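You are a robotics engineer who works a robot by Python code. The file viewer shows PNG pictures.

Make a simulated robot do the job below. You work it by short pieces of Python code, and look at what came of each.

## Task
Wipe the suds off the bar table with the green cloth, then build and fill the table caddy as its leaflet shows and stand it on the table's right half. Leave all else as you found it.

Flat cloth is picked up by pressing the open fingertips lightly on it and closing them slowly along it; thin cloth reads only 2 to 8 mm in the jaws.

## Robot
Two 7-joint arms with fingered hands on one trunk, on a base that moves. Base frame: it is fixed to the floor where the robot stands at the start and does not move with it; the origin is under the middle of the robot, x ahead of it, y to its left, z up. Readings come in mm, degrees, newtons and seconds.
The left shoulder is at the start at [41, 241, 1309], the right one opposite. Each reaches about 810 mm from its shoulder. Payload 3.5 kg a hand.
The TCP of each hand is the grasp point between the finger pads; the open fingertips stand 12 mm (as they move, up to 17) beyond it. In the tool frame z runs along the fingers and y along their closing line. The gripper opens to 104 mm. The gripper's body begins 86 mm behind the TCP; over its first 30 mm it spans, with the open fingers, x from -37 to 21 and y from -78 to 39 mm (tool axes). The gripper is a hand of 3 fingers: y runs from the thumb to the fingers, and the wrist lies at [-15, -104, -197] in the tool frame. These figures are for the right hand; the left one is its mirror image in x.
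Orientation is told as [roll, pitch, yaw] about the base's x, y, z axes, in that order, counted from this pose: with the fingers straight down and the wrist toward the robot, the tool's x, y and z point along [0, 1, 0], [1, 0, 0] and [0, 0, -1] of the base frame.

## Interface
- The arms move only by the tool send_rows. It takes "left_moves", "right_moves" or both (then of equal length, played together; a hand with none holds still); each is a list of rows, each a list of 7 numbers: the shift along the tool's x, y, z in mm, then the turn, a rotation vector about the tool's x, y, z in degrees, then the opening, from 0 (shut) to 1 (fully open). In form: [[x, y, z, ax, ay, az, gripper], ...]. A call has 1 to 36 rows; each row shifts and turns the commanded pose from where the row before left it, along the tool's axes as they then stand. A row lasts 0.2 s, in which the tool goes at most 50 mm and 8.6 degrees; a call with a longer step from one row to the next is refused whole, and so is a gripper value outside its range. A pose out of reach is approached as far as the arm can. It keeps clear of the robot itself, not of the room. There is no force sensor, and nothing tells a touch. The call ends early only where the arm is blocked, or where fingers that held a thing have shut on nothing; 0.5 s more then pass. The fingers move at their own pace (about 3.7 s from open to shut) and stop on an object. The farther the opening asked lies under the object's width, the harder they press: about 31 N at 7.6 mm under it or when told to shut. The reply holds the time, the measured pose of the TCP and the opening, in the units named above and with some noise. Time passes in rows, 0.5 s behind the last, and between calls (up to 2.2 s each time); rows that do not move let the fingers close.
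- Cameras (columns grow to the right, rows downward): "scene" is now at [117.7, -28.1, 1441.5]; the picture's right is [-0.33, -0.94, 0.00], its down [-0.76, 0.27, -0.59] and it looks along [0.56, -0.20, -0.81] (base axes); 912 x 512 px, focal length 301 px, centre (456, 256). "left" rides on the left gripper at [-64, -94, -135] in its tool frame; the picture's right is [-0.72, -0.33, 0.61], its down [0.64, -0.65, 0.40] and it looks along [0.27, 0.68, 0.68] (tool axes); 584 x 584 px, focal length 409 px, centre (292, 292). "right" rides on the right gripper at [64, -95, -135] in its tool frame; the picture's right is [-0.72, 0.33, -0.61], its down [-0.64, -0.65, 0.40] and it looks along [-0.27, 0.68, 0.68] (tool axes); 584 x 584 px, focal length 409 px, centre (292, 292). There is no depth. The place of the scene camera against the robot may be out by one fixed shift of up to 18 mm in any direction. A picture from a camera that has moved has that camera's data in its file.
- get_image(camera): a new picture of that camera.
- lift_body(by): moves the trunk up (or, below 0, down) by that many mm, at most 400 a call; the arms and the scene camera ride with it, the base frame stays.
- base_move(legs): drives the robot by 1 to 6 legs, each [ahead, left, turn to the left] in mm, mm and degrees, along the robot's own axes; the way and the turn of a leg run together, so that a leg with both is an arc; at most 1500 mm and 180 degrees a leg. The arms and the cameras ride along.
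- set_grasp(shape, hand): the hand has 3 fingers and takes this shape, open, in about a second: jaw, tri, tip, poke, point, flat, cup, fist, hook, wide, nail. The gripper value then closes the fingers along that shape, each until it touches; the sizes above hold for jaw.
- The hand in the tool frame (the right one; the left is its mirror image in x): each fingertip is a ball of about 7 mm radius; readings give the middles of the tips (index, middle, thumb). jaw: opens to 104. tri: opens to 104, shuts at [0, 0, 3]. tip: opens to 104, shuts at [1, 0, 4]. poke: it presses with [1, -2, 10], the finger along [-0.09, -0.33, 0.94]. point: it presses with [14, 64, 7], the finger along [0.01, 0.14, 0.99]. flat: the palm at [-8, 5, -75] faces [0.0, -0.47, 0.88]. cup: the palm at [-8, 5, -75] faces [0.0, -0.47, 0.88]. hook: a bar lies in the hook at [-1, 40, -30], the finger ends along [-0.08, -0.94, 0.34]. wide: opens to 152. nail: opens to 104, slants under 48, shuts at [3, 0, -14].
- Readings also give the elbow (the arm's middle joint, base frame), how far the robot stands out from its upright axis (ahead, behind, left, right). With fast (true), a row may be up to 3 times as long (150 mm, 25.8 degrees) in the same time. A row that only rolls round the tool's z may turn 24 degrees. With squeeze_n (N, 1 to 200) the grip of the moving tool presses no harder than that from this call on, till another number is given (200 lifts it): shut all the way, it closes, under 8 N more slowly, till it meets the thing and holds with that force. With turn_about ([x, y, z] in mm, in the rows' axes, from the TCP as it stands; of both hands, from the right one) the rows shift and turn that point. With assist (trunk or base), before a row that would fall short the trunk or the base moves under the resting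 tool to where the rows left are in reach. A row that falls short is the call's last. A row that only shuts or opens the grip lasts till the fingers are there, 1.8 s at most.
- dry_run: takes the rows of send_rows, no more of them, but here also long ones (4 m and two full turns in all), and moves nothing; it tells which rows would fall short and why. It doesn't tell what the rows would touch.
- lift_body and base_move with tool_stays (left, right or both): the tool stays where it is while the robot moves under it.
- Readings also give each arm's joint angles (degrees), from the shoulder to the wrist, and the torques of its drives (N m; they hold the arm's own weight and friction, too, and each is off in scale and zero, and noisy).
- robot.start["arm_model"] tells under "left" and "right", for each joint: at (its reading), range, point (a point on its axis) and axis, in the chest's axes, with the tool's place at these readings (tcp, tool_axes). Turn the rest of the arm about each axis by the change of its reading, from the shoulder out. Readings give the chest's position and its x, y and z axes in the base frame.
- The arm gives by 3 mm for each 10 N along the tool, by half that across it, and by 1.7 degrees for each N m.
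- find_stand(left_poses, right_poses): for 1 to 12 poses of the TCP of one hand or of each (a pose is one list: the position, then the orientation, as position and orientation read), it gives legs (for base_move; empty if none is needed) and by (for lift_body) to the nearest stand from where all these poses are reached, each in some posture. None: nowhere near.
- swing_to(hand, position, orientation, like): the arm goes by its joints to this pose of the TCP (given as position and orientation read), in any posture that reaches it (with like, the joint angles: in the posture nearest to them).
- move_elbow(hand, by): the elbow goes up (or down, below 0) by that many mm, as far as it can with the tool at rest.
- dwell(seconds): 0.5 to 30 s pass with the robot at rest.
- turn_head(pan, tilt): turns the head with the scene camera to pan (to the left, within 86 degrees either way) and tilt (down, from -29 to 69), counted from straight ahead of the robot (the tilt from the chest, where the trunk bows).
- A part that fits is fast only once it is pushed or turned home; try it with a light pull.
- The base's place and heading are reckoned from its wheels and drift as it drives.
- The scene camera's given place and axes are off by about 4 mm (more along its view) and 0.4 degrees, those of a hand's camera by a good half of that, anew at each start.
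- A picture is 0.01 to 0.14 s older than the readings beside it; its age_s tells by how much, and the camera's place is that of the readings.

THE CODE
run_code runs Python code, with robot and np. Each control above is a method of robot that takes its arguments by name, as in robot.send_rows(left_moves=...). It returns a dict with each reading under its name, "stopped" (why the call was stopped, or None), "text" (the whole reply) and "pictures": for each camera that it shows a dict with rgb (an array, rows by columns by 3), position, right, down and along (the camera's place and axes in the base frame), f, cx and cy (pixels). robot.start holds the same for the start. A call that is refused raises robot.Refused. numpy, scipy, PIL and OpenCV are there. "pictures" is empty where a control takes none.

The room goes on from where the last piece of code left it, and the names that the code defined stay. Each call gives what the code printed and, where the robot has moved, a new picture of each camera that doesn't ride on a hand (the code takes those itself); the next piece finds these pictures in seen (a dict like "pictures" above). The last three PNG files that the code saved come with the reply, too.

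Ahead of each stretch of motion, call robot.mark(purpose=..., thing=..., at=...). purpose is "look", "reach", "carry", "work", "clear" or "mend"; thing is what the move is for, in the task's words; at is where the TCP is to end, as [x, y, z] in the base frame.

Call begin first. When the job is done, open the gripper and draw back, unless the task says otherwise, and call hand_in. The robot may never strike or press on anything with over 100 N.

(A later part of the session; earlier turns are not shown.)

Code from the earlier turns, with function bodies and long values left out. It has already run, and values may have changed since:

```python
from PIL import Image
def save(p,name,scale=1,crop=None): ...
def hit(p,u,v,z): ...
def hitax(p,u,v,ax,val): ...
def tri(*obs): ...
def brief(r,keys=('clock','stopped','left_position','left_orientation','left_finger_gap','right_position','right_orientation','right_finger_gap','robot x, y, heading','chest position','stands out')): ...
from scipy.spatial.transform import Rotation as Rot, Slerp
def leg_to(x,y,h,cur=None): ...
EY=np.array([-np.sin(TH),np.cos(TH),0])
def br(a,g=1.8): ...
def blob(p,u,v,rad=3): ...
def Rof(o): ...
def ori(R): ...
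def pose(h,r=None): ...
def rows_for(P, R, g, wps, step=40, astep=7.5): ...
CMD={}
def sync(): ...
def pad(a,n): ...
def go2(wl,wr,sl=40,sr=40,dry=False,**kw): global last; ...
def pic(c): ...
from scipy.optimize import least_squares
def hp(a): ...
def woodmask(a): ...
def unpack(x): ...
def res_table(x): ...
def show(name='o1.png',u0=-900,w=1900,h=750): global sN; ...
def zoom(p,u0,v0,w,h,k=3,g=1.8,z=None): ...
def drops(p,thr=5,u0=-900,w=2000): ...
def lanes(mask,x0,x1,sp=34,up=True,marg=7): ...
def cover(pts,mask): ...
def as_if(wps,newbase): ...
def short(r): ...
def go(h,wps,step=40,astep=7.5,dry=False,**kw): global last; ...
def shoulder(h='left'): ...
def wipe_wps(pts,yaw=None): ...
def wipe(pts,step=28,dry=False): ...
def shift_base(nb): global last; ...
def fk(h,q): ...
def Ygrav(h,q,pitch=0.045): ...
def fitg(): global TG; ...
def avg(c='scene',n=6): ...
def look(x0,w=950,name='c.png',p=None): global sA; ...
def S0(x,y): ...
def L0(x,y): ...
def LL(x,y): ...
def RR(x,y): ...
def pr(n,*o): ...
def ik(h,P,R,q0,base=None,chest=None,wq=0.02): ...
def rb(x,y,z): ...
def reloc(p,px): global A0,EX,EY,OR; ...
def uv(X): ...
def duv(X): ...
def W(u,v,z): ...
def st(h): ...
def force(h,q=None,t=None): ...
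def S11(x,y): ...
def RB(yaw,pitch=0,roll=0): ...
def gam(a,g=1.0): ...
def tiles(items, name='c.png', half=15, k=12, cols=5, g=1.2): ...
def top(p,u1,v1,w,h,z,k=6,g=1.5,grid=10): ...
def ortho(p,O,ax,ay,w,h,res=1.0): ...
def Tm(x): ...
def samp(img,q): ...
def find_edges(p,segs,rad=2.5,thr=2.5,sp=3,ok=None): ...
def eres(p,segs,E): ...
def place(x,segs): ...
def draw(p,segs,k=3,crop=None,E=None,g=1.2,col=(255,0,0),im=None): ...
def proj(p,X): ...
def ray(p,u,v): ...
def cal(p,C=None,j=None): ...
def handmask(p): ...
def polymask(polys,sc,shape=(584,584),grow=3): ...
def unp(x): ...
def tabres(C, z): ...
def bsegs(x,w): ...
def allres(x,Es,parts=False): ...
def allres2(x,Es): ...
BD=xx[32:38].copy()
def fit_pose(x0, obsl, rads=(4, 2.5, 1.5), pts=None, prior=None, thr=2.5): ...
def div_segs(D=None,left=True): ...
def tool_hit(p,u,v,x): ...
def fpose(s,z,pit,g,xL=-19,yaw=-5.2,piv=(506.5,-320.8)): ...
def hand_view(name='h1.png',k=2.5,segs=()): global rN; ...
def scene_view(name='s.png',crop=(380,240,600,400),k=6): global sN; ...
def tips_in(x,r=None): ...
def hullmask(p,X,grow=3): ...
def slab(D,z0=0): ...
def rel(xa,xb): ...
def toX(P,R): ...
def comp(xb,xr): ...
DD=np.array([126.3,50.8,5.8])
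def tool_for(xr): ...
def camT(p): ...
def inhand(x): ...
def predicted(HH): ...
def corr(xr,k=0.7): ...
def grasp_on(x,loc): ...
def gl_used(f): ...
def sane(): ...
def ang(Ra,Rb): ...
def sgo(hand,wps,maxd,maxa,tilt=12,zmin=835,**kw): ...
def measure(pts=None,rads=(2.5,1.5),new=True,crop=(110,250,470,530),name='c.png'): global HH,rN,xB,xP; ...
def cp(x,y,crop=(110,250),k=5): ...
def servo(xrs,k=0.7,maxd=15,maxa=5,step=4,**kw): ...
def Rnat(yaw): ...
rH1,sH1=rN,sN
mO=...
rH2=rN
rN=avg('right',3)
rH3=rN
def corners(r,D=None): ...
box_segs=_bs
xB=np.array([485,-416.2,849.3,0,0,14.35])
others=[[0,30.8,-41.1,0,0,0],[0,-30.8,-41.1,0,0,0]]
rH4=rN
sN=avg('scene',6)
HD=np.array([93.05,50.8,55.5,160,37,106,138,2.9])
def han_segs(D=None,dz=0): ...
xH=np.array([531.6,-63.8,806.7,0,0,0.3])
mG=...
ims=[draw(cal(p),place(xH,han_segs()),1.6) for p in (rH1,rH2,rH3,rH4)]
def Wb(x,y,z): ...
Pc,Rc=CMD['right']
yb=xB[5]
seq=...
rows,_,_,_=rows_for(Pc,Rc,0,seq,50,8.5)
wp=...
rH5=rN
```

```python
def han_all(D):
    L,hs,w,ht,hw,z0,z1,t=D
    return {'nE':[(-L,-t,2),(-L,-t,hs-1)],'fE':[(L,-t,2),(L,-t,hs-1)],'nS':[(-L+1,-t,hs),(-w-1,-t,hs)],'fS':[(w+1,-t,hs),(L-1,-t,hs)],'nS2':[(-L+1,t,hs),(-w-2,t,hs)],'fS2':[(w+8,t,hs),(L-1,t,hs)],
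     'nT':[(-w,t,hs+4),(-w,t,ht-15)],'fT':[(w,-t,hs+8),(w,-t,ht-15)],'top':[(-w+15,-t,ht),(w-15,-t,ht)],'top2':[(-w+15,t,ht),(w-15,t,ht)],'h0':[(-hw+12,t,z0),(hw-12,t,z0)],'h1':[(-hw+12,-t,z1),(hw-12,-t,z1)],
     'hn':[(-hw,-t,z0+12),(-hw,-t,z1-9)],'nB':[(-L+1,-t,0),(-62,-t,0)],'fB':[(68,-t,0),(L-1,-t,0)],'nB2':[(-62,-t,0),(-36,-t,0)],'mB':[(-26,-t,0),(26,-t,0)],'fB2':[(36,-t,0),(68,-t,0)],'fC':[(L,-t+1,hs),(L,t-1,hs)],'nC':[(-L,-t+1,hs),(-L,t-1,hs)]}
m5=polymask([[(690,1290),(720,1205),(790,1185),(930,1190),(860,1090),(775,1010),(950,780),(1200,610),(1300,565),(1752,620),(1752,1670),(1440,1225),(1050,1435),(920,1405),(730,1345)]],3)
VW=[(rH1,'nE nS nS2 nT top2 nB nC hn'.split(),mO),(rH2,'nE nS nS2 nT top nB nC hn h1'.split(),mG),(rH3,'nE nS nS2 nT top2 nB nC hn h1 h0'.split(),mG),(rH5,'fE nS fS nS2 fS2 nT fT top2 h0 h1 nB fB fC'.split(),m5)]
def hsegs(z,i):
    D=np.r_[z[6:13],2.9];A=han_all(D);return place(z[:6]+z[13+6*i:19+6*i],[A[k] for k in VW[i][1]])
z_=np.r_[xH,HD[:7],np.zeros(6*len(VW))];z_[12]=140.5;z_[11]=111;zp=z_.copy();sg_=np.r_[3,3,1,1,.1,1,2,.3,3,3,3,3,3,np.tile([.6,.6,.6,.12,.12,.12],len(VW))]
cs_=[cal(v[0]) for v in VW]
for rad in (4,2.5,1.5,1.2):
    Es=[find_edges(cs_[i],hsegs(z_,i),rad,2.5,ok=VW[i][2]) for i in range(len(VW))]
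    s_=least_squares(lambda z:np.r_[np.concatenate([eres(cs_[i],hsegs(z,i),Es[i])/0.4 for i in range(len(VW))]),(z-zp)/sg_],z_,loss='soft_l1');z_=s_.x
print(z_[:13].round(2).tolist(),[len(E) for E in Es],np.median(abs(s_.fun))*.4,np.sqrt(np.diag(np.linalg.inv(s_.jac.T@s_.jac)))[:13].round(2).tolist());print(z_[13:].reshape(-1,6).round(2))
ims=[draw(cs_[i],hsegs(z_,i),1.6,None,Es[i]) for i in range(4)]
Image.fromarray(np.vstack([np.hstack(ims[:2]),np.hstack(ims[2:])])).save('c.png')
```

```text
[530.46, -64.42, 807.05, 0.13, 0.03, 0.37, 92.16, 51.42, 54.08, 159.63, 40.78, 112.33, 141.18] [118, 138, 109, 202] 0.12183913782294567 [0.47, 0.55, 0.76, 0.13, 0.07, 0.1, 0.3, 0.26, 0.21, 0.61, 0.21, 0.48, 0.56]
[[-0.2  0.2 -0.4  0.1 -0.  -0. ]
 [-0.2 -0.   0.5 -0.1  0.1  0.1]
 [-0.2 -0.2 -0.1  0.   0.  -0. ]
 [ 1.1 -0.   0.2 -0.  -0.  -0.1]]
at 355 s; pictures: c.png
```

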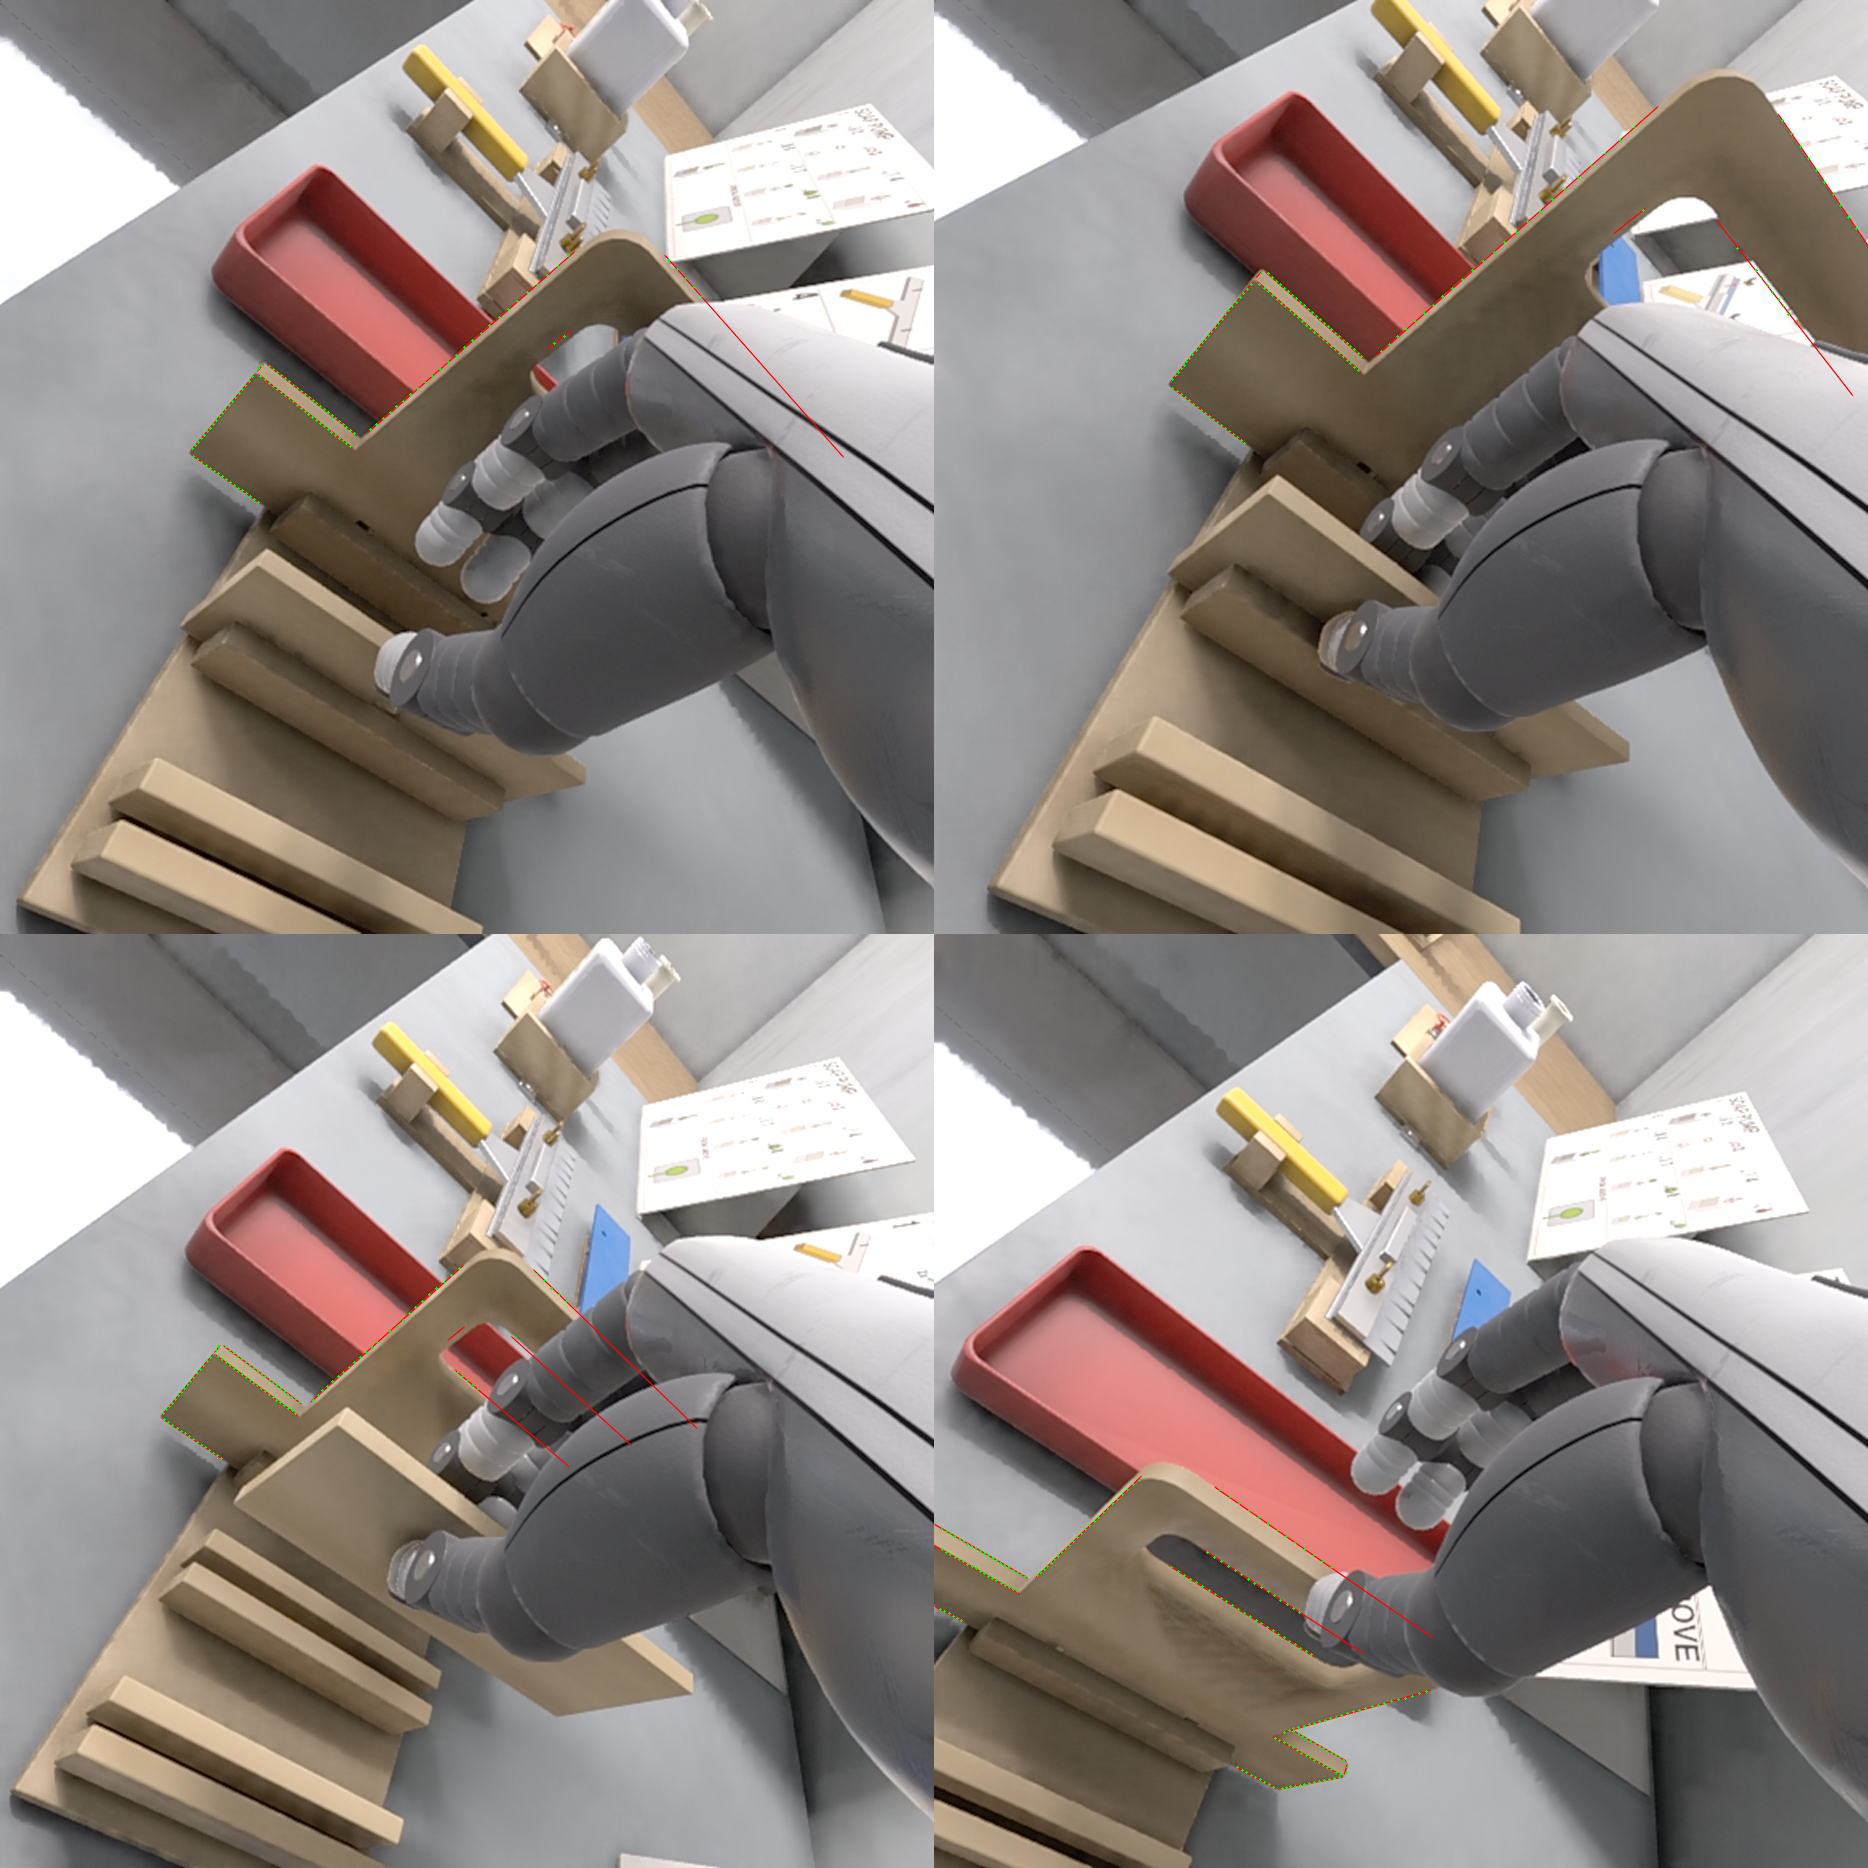

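```python
xH=z_[:6].copy();HD=np.r_[z_[6:13],2.9]
Pm,Rm=pose('right');Pcam,Rcam=camT(rN);CT=(Rm.T@(Pcam-Pm),Rm.T@Rcam);cN=cal(rN)
def px_if(P,R,X):
    # where X would show in the right camera with the tool at P,R
    Xl=(np.array(X,float)-P)@R;return proj(cN,Pm0+Xl@Rm0.T)
Pm0,Rm0=Pm.copy(),Rm.copy()
Pp_,Rp_=Tm(xH)
for tl in (0,6,10):
  for rl in (-6,-3):
    Rg=Rot.from_rotvec(np.radians(tl)*EY).as_matrix()@RB(86.8,rl,-0.8);Pg=Pp_+Rp_@[-1,-1.5,156]
    print(tl,rl,px_if(Pg,Rg,place(xH,[[(-93,-3,0),(-93,-3,51)],[(93,-3,0),(93,-3,51)]]).reshape(-1,3)).round().tolist())
```

```text
0 -6 [[-22.0, 382.0], [-2.0, 348.0], [235.0, 523.0], [281.0, 513.0]]
0 -3 [[-10.0, 371.0], [7.0, 340.0], [240.0, 511.0], [284.0, 504.0]]
6 -6 [[3.0, 403.0], [16.0, 367.0], [261.0, 530.0], [304.0, 518.0]]
6 -3 [[14.0, 391.0], [24.0, 359.0], [265.0, 519.0], [306.0, 510.0]]
10 -6 [[20.0, 415.0], [28.0, 380.0], [279.0, 535.0], [319.0, 521.0]]
10 -3 [[30.0, 403.0], [36.0, 371.0], [282.0, 524.0], [321.0, 513.0]]
at 355 s; pictures: none, as the robot has not moved
```

```python
Rg=Rot.from_rotvec(np.radians(10)*EY).as_matrix()@RB(86.5,-5,-0.8);Pg=Pp_+Rp_@[-0.5,0,156.3]
Rz_=Rot.from_euler('z',yb-90,degrees=True).as_matrix()
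seq=[(Pg,Rg,0.2),(Pg+[0,0,92],Rg,0),(Wb(0,0,1050),Rz_@Rg,0),(Wb(0,0,962),Rz_@Rg,0)]
rows,_,_,_=rows_for(*CMD['right'],0,seq,50,8.5);d_=robot.dry_run(right_moves=rows)['text'];print(d_[:300]);assert d_.startswith('every row')
sgo('right',[(Pg+[0,0,10],Rg,0.22,10),(Pg,Rg,0.17,5),(Pg,Rg,0.0)],40,13,astep=5,squeeze_n=14,tilt=14);st('right')
hand_view('h1.png',3,place(xH,list(han_all(HD).values())));tips_in(xH)
```

```text
every row is in reach
right fingertips at the last pose, as now bent (base frame): [[622.0, -339.0, 959.0], [629.0, -354.0, 957.0], [588.0, -362.0, 957.0]]
right t 358.0 uv [529.4 -64.6 961.7] ori [ 9.2 -4.2 85.9] err [-0.6  0.1 -1.7] [-0.1 -0.   0.2] gap 1.6 F [ 0.2 -1.6  2.2] elbow [ 375.1 -390.3 1144.9] 
   q [48.2, -1.4, -46.7, 60.5, 62.7, -67.3, -38.4] tau [11.8, -3.72, 2.97, 4.09, 0.61, 0.46, 0.13] tips [[6.8, 6.0, 3.8], [-10.6, 8.2, 4.9], [-0.4, -9.1, 3.5]]
   tips in plate frame [[-8.0, 6.9, 152.4], [9.2, 8.0, 148.7], [-2.0, -8.6, 150.5]]
at 358 s; pictures: scene, h1.png
```

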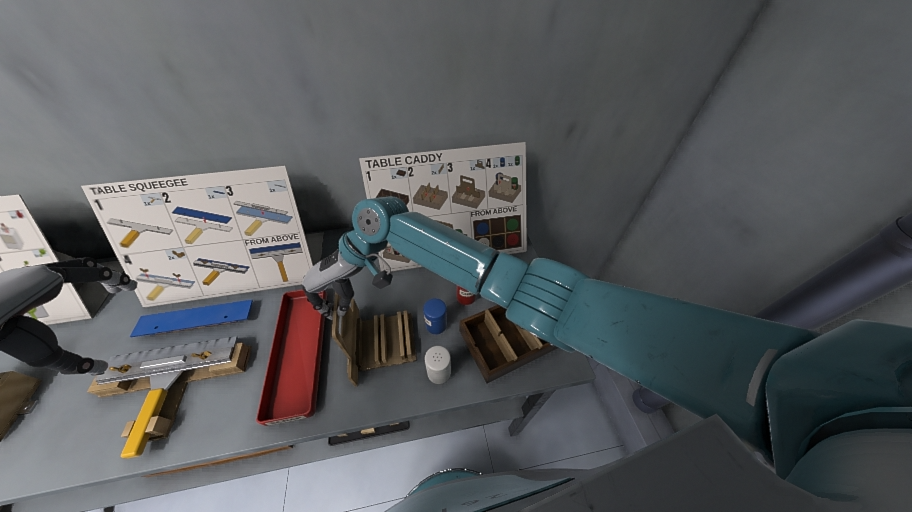

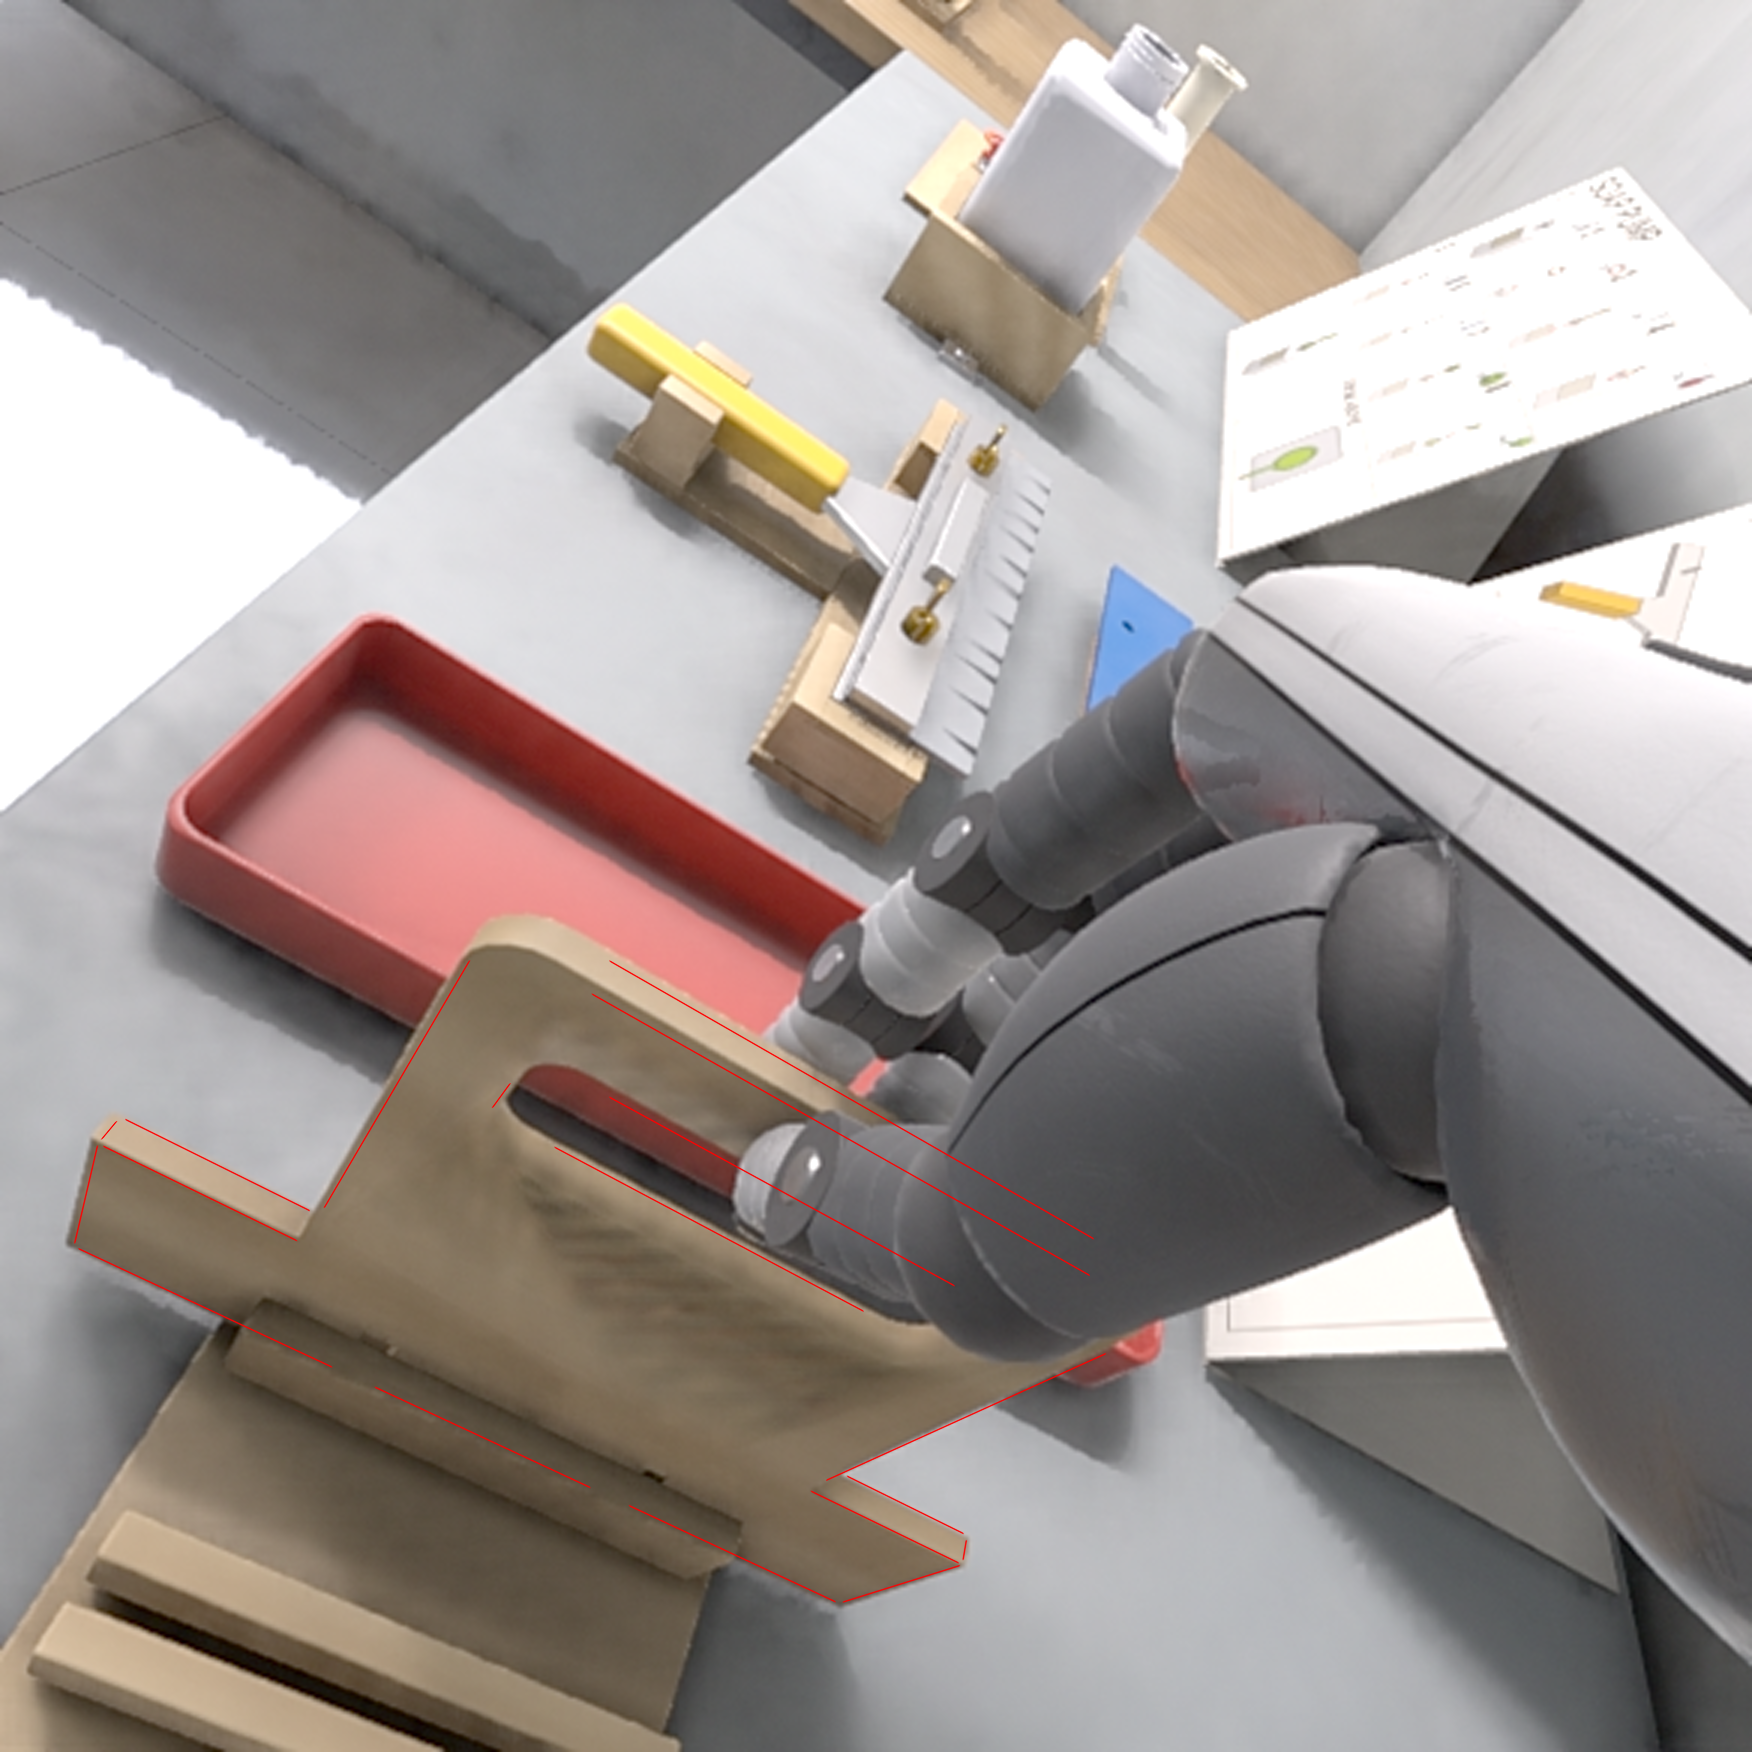

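```python
rH6=rN
mK=polymask([[(730,1190),(760,1130),(830,1105),(945,1125),(880,1105),(770,1040),(810,950),(930,820),(1200,620),(1300,565),(1752,620),(1752,1670),(1440,1215),(1040,1365),(930,1335),(770,1250)]],3)
KH='nE fE nS fS nS2 fS2 nT fT top2 h0 h1 nB fB fC nC'.split()
def hs_(keys): A=han_all(HD);return [A[k] for k in keys]
xP,E_=fit_pose(xH,[(rN,hs_(KH),mK)],(4,2.5,1.2),prior=[3,3,3,3,3,3]);HH=inhand(xP);tips_in(xP)
robot.mark(purpose='carry',thing='handle plate',at=Wb(0,0,963).tolist())
sgo('right',[(Pg+[0,0,18],Rg,0,6)],25,2,squeeze_n=16,tilt=14);st('right')
rN=avg('right',3);x0_=predicted(HH);xP,E_=fit_pose(x0_,[(rN,hs_(KH),mK)],(5,3,2,1.2),prior=[3,5,3,3,3,3]);print((xP-x0_).round(1));tips_in(xP)
Image.fromarray(draw(cal(rN),place(xP,hs_(KH)),4,(0,250,430,584),E_[0])).save('c.png')
```

```text
fit [529.5, -65.76, 809.6, -0.27, -0.15, 0.18] n [210] med 0.18 sd [0.06, 0.04, 0.12, 0.03, 0.04, 0.02]
   tips in plate frame [[-6.5, 7.1, 149.9], [10.6, 8.4, 146.2], [-0.5, -8.3, 147.9]]
right t 359.1 uv [528.4 -64.1 981.1] ori [ 9.2 -4.3 85.9] err [-1.6  0.7 -0.3] [-0.  -0.   0.2] gap 1.6 F [ 0.2 -0.4  0.6] elbow [ 379.1 -392.8 1147.7] 
   q [49.0, -0.8, -46.4, 63.6, 62.5, -69.3, -35.6] tau [12.48, -3.01, 3.18, 4.1, 0.69, 0.43, 0.12] tips [[6.3, 6.3, 4.0], [-10.6, 8.2, 4.9], [-0.6, -8.5, 1.4]]
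fit [527.64, -64.87, 826.64, -0.43, 0.89, 0.01] n [214] med 0.19 sd [0.06, 0.05, 0.12, 0.03, 0.05, 0.02]
[-2.3 -0.3 -0.1 -0.1  1.  -0.2]
   tips in plate frame [[-8.0, 6.7, 151.9], [8.7, 7.7, 148.8], [-1.8, -8.7, 152.3]]
at 359 s; pictures: scene, c.png
```

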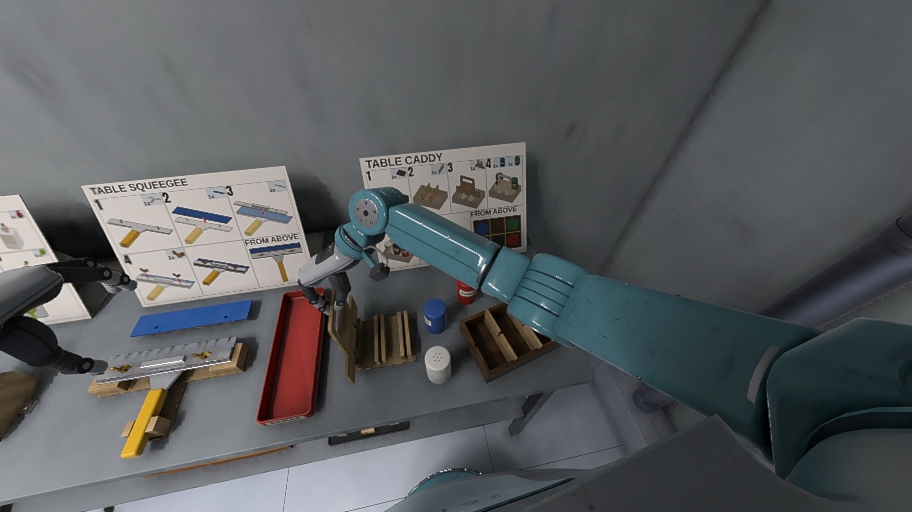

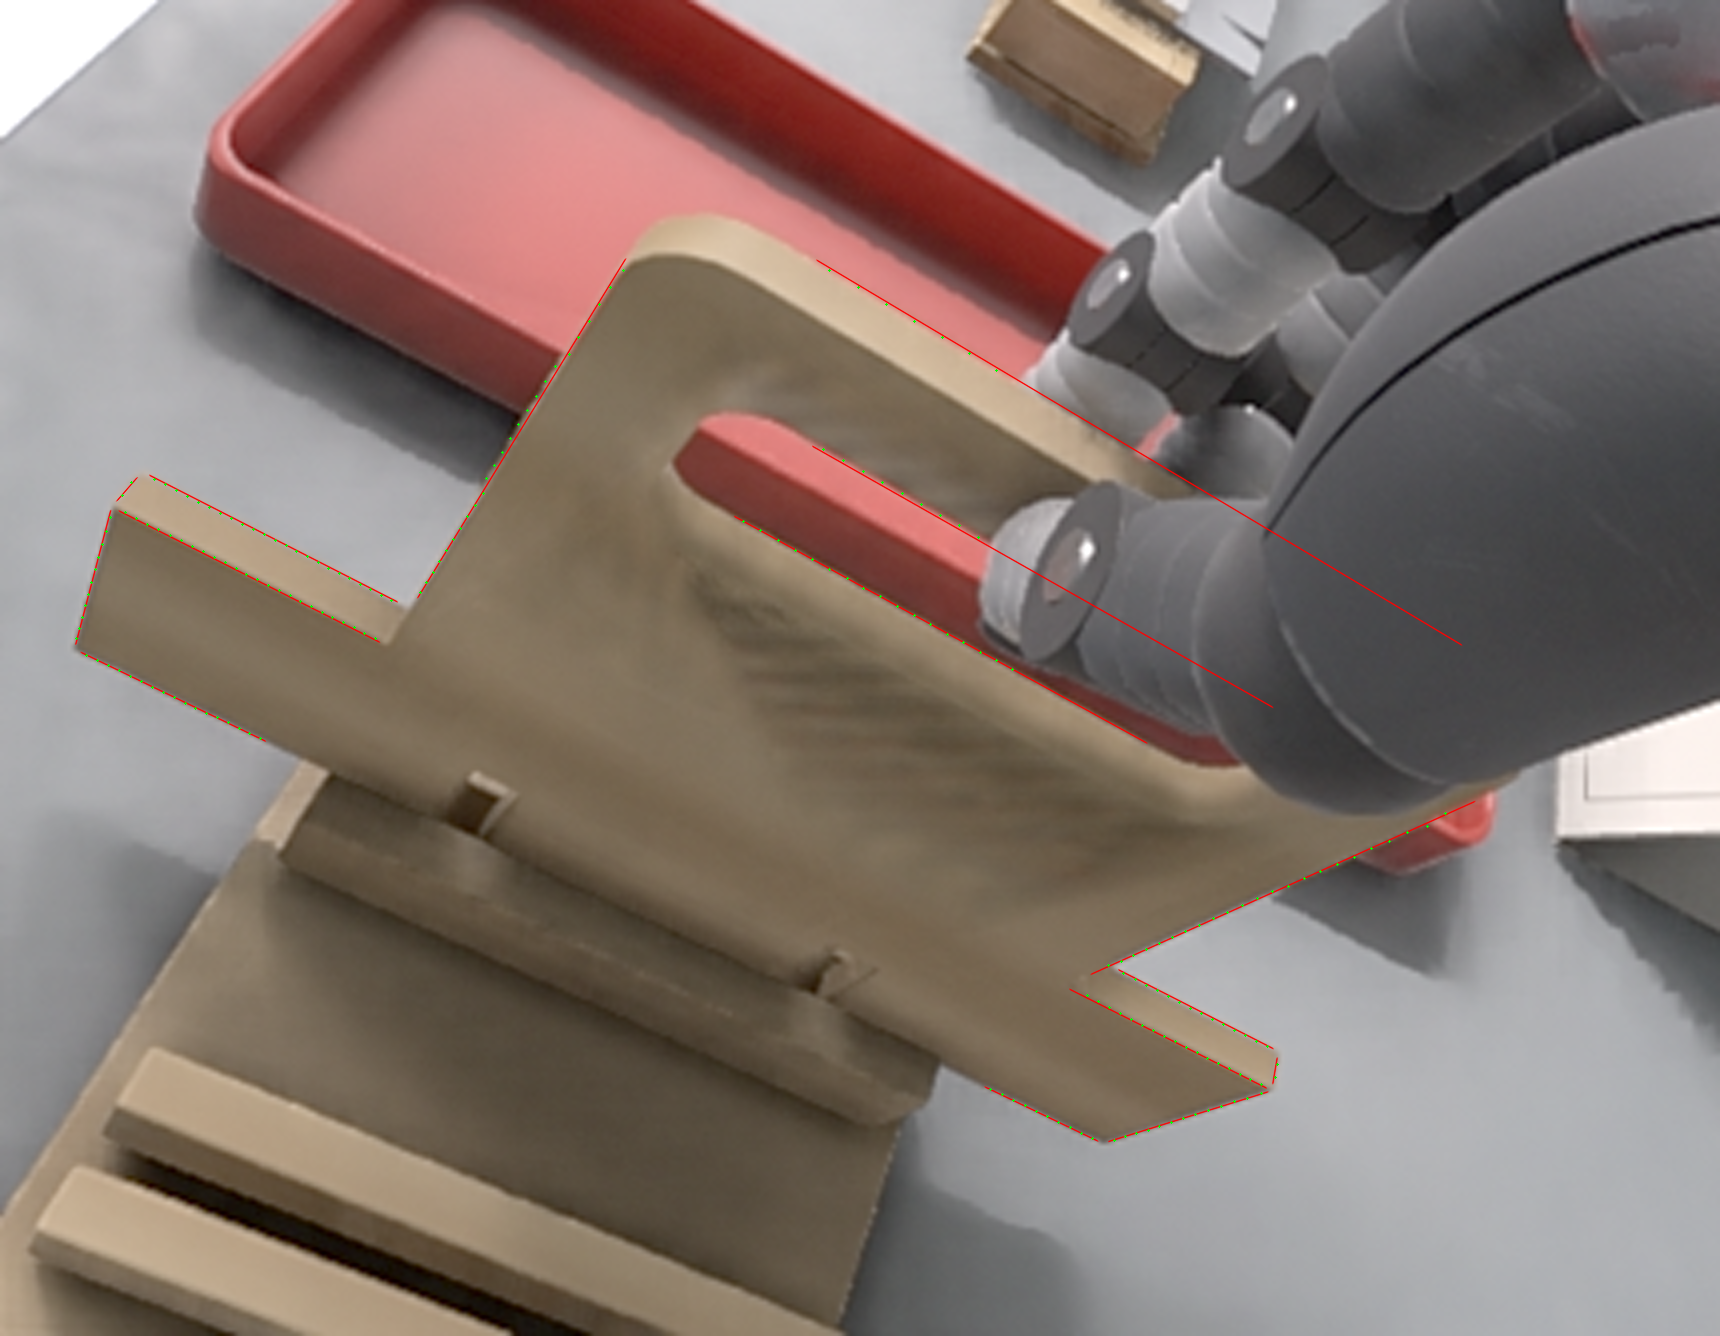

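```python
HH=inhand(xP)
def rl_(u,v,z,yaw): return list(rel(np.array([u,v,z,0,0.5,yaw],float),xB))
servo([rl_(528,-65,845,0)+[10],rl_(526,-72,882,-2)+[18],rl_(521,-110,899,-12)+[20],rl_(500,-290,899,-52)+[26],rl_(488,-392,897,-72)+[22],[0,0,34,0,0,-90,14],[0,0,22,0,0,-90,6]],k=0,maxd=400,maxa=80,astep=6,squeeze_n=16,tilt=15)
KH2=KH+['nB2','mB','fB2']
rN=avg('right',3);x0_=predicted(HH)
Image.fromarray(draw(cal(rN),list(place(x0_,hs_(KH2)))+list(place(xB,box_segs(BD))),4,(0,250,430,584))).save('c.png');scene_view('s.png',(440,240,620,400),8)
```

```text
right t 364.2 uv [ 484.3 -415.6 1025.2] ori [ 8.4 -4.6 10.5] err [-1.1  0.4 -1. ] [-0.1  0.2  0.1] gap 0.9 F [-2.5 -1.2  2.5] elbow [ 192.6 -676.2 1135.4] 
   q [-6.1, 49.0, -8.2, 138.9, 28.1, -71.7, 42.9] tau [3.95, 5.51, 3.59, 3.19, -0.39, 0.84, 0.08] tips [[6.3, 6.3, 4.0], [-10.6, 7.2, 4.2], [0.2, -8.9, 2.3]]
at 364 s; pictures: scene, c.png, s.png
```

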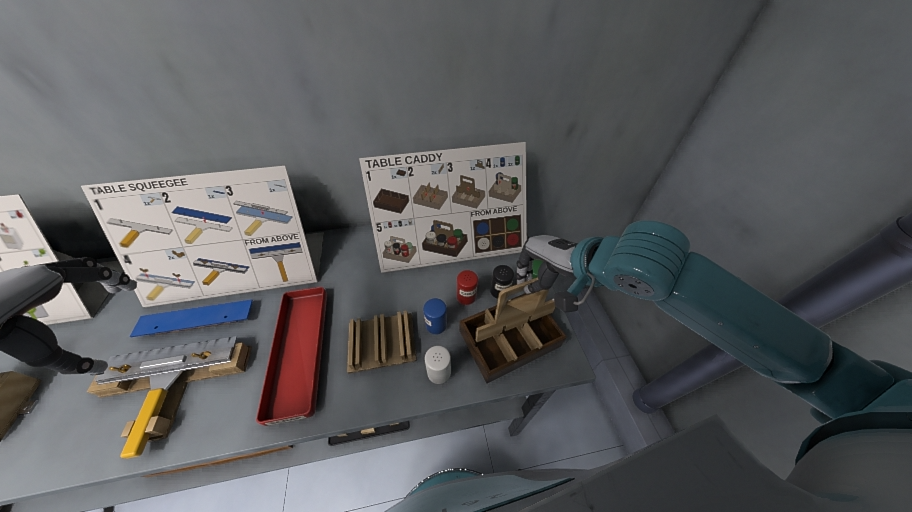

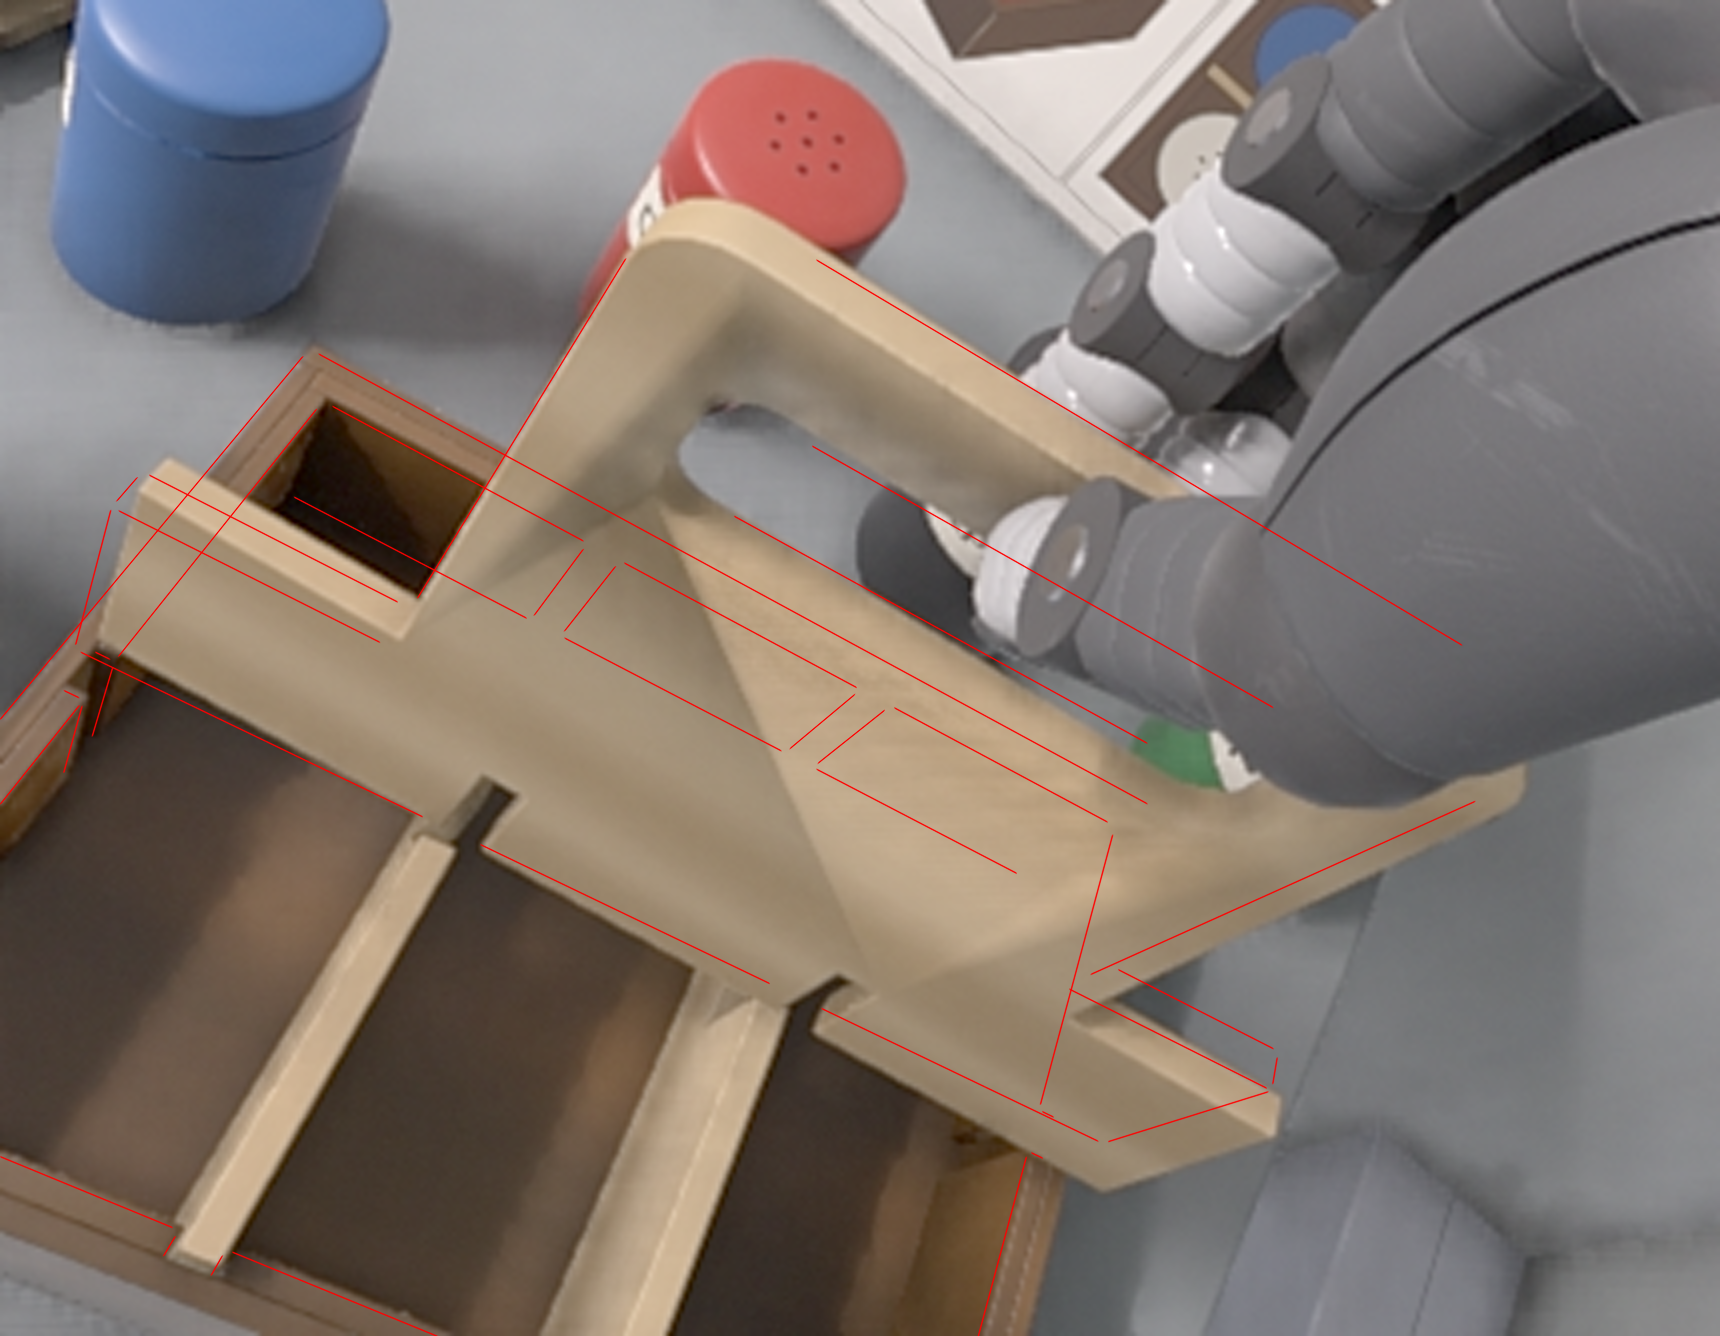

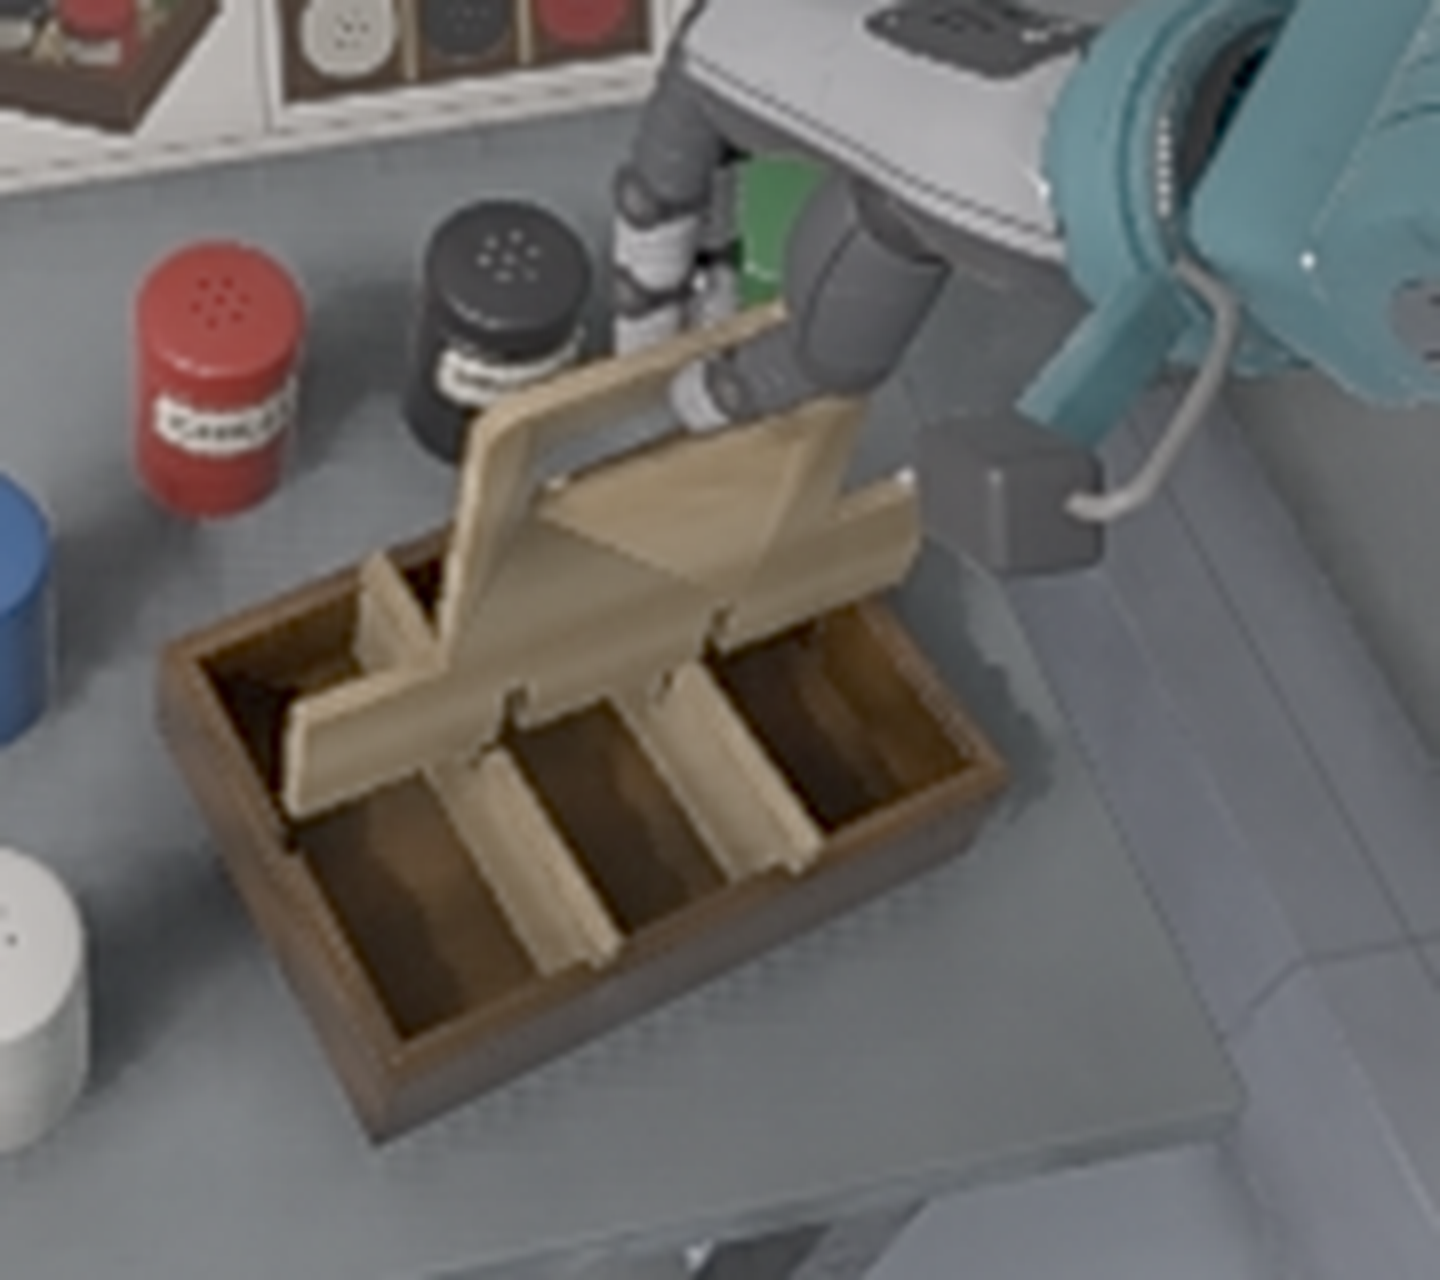

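```python
def c4(x,y): return np.array([x/4,y/4+250])
L_,hs2,w_,ht_,_,_,_,t2=HD
ptsH=[((-L_,-t2,0),c4(100,643)),((-L_,-t2,hs2),c4(139,488)),((L_,-t2,0),c4(1105,1190)),((L_,-t2,hs2),c4(1276,1134)),((L_,t2,hs2),c4(1280,1095)),((-w_,-t2,hs2),c4(401,639)),((w_,-t2,hs2),c4(1074,1018))]
xP,E_=fit_pose(x0_,[(rN,hs_(KH2),mK)],(5,3,2,1.2),pts=[(rN,X,q) for X,q in ptsH],prior=[6,6,1,3,3,6])
# refine the plate's sizes over the close views, its length fixed to the groove span less the dividers' play
rH7=rN
VW2=VW+[(rH6,KH,mK),(rH7,KH2,mK)]
def hsegs2(z,i):
    A=han_all(np.r_[z[6:13],2.9]);return place((z[:6] if i<5 else xP)+z[13+6*i:19+6*i],[A[k] for k in VW2[i][1] if not(k=='nT' and i>=3)])
z2=np.r_[z_,np.zeros(12)];z2[37:43]=[-.9,-1.3,2.5,-.4,-.2,-.2];zp=np.r_[xH,93.05,50.8,HD[2:7],np.zeros(36)]
sg_=np.r_[3,3,1,1,.1,1,.3,.3,3,3,3,3,3,np.tile([.6,.6,.6,.12,.12,.12],4),1,1,.6,1,.12,.5,[5]*6]
cs_=[cal(v[0]) for v in VW2]
for rad in (2,1.2):
    Es=[find_edges(cs_[i],hsegs2(z2,i),rad,2.5,ok=VW2[i][2]) for i in range(6)]
    s_=least_squares(lambda z:np.r_[np.concatenate([eres(cs_[i],hsegs2(z,i),Es[i])/0.4 for i in range(6)]),(z-zp)/sg_],z2,loss='soft_l1',f_scale=1.5);z2=s_.x
print(z2[:13].round(2).tolist(),[len(E) for E in Es],np.median(abs(s_.fun))*.4);print(z2[13:].reshape(-1,6).round(2))
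def box_front(D=None):
    a,b,t,g,pt,H=BD;S=[]
    for y0,y1 in ((b-2,pt+g/2+2),(pt-g/2-2,-pt+g/2+2),(-pt-g/2-2,-b+2)): S+=[[(-a,y0,0),(-a,y1,0)],[(a,y0,0),(a,y1,0)]]
    for x0,x1 in ((-a+2,-g/2-1),(g/2+1,a-2)): S+=[[(x0,b,0),(x1,b,0)],[(x0,-b,0),(x1,-b,0)]]
    S+=[[(a+t,b+t-2,0),(a+t,-b-t+2,0)],[(-a-t,b+t-2,0),(-a-t,-b-t+2,0)],[(-a-t+2,b+t,0),(a+t-2,b+t,0)],[(-a-t+2,-b-t,0),(a+t-2,-b-t,0)]]
    return S
def hmask(p,x):
    L,hs,w,ht=HD[:4];return hullmask(p,place(x,slab([2*L,hs,5.8])))&hullmask(p,place(x,slab([2*w,ht,5.8])))
m=mK&hmask(rN,xP)
for o in others: m&=hullmask(rN,place(comp(xB,o),slab(DD,41)))
xb_,Eb=fit_pose(np.r_[xB[:2],849.5,0,0,xB[5]],[(rN,box_front(),m)],(2.5,1.8,1.2),prior=[2,2,.7,.15,.15,.7])
print(rel(xP,xb_).round(2).tolist(),rel(xP+z2[-6:],xb_).round(2).tolist())
Image.fromarray(draw(cal(rN),list(hsegs2(z2,5))+list(place(xb_,box_front())),4,(0,250,430,584),np.vstack([Es[5],Eb[0]]))).save('c.png')
```

```text
fit [482.79, -418.04, 873.53, -0.72, -0.62, -78.41] n [279] med 0.22 sd [0.05, 0.06, 0.11, 0.03, 0.04, 0.02]
[530.88, -64.52, 807.24, 0.29, 0.0, 0.36, 92.99, 51.6, 54.89, 159.73, 41.54, 112.4, 141.39] [120, 143, 110, 174, 185, 254] 0.1200188900279534
[[ 0.3  0.3 -0.5  0.1 -0.1 -0. ]
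 [ 0.2  0.2  0.2 -0.   0.1  0. ]
 [ 0.2 -0.2 -0.   0.  -0.   0. ]
 [-0.4 -0.1  0.4 -0.1 -0.1 -0.1]
 [-1.  -0.6  0.  -0.9  0.  -0.1]
 [ 0.9 -0.3 -2.6 -0.4  0.2  0.1]]
fit [487.09, -415.52, 850.51, -0.0, -0.03, 14.61] n [85] med 0.09 sd [0.07, 0.07, 0.15, 0.12, 0.13, 0.08]
[-4.79, -1.36, 23.03, -0.75, -0.62, -93.03] [-4.03, -1.87, 20.42, -1.1, -0.38, -92.92]
at 364 s; pictures: c.png
```

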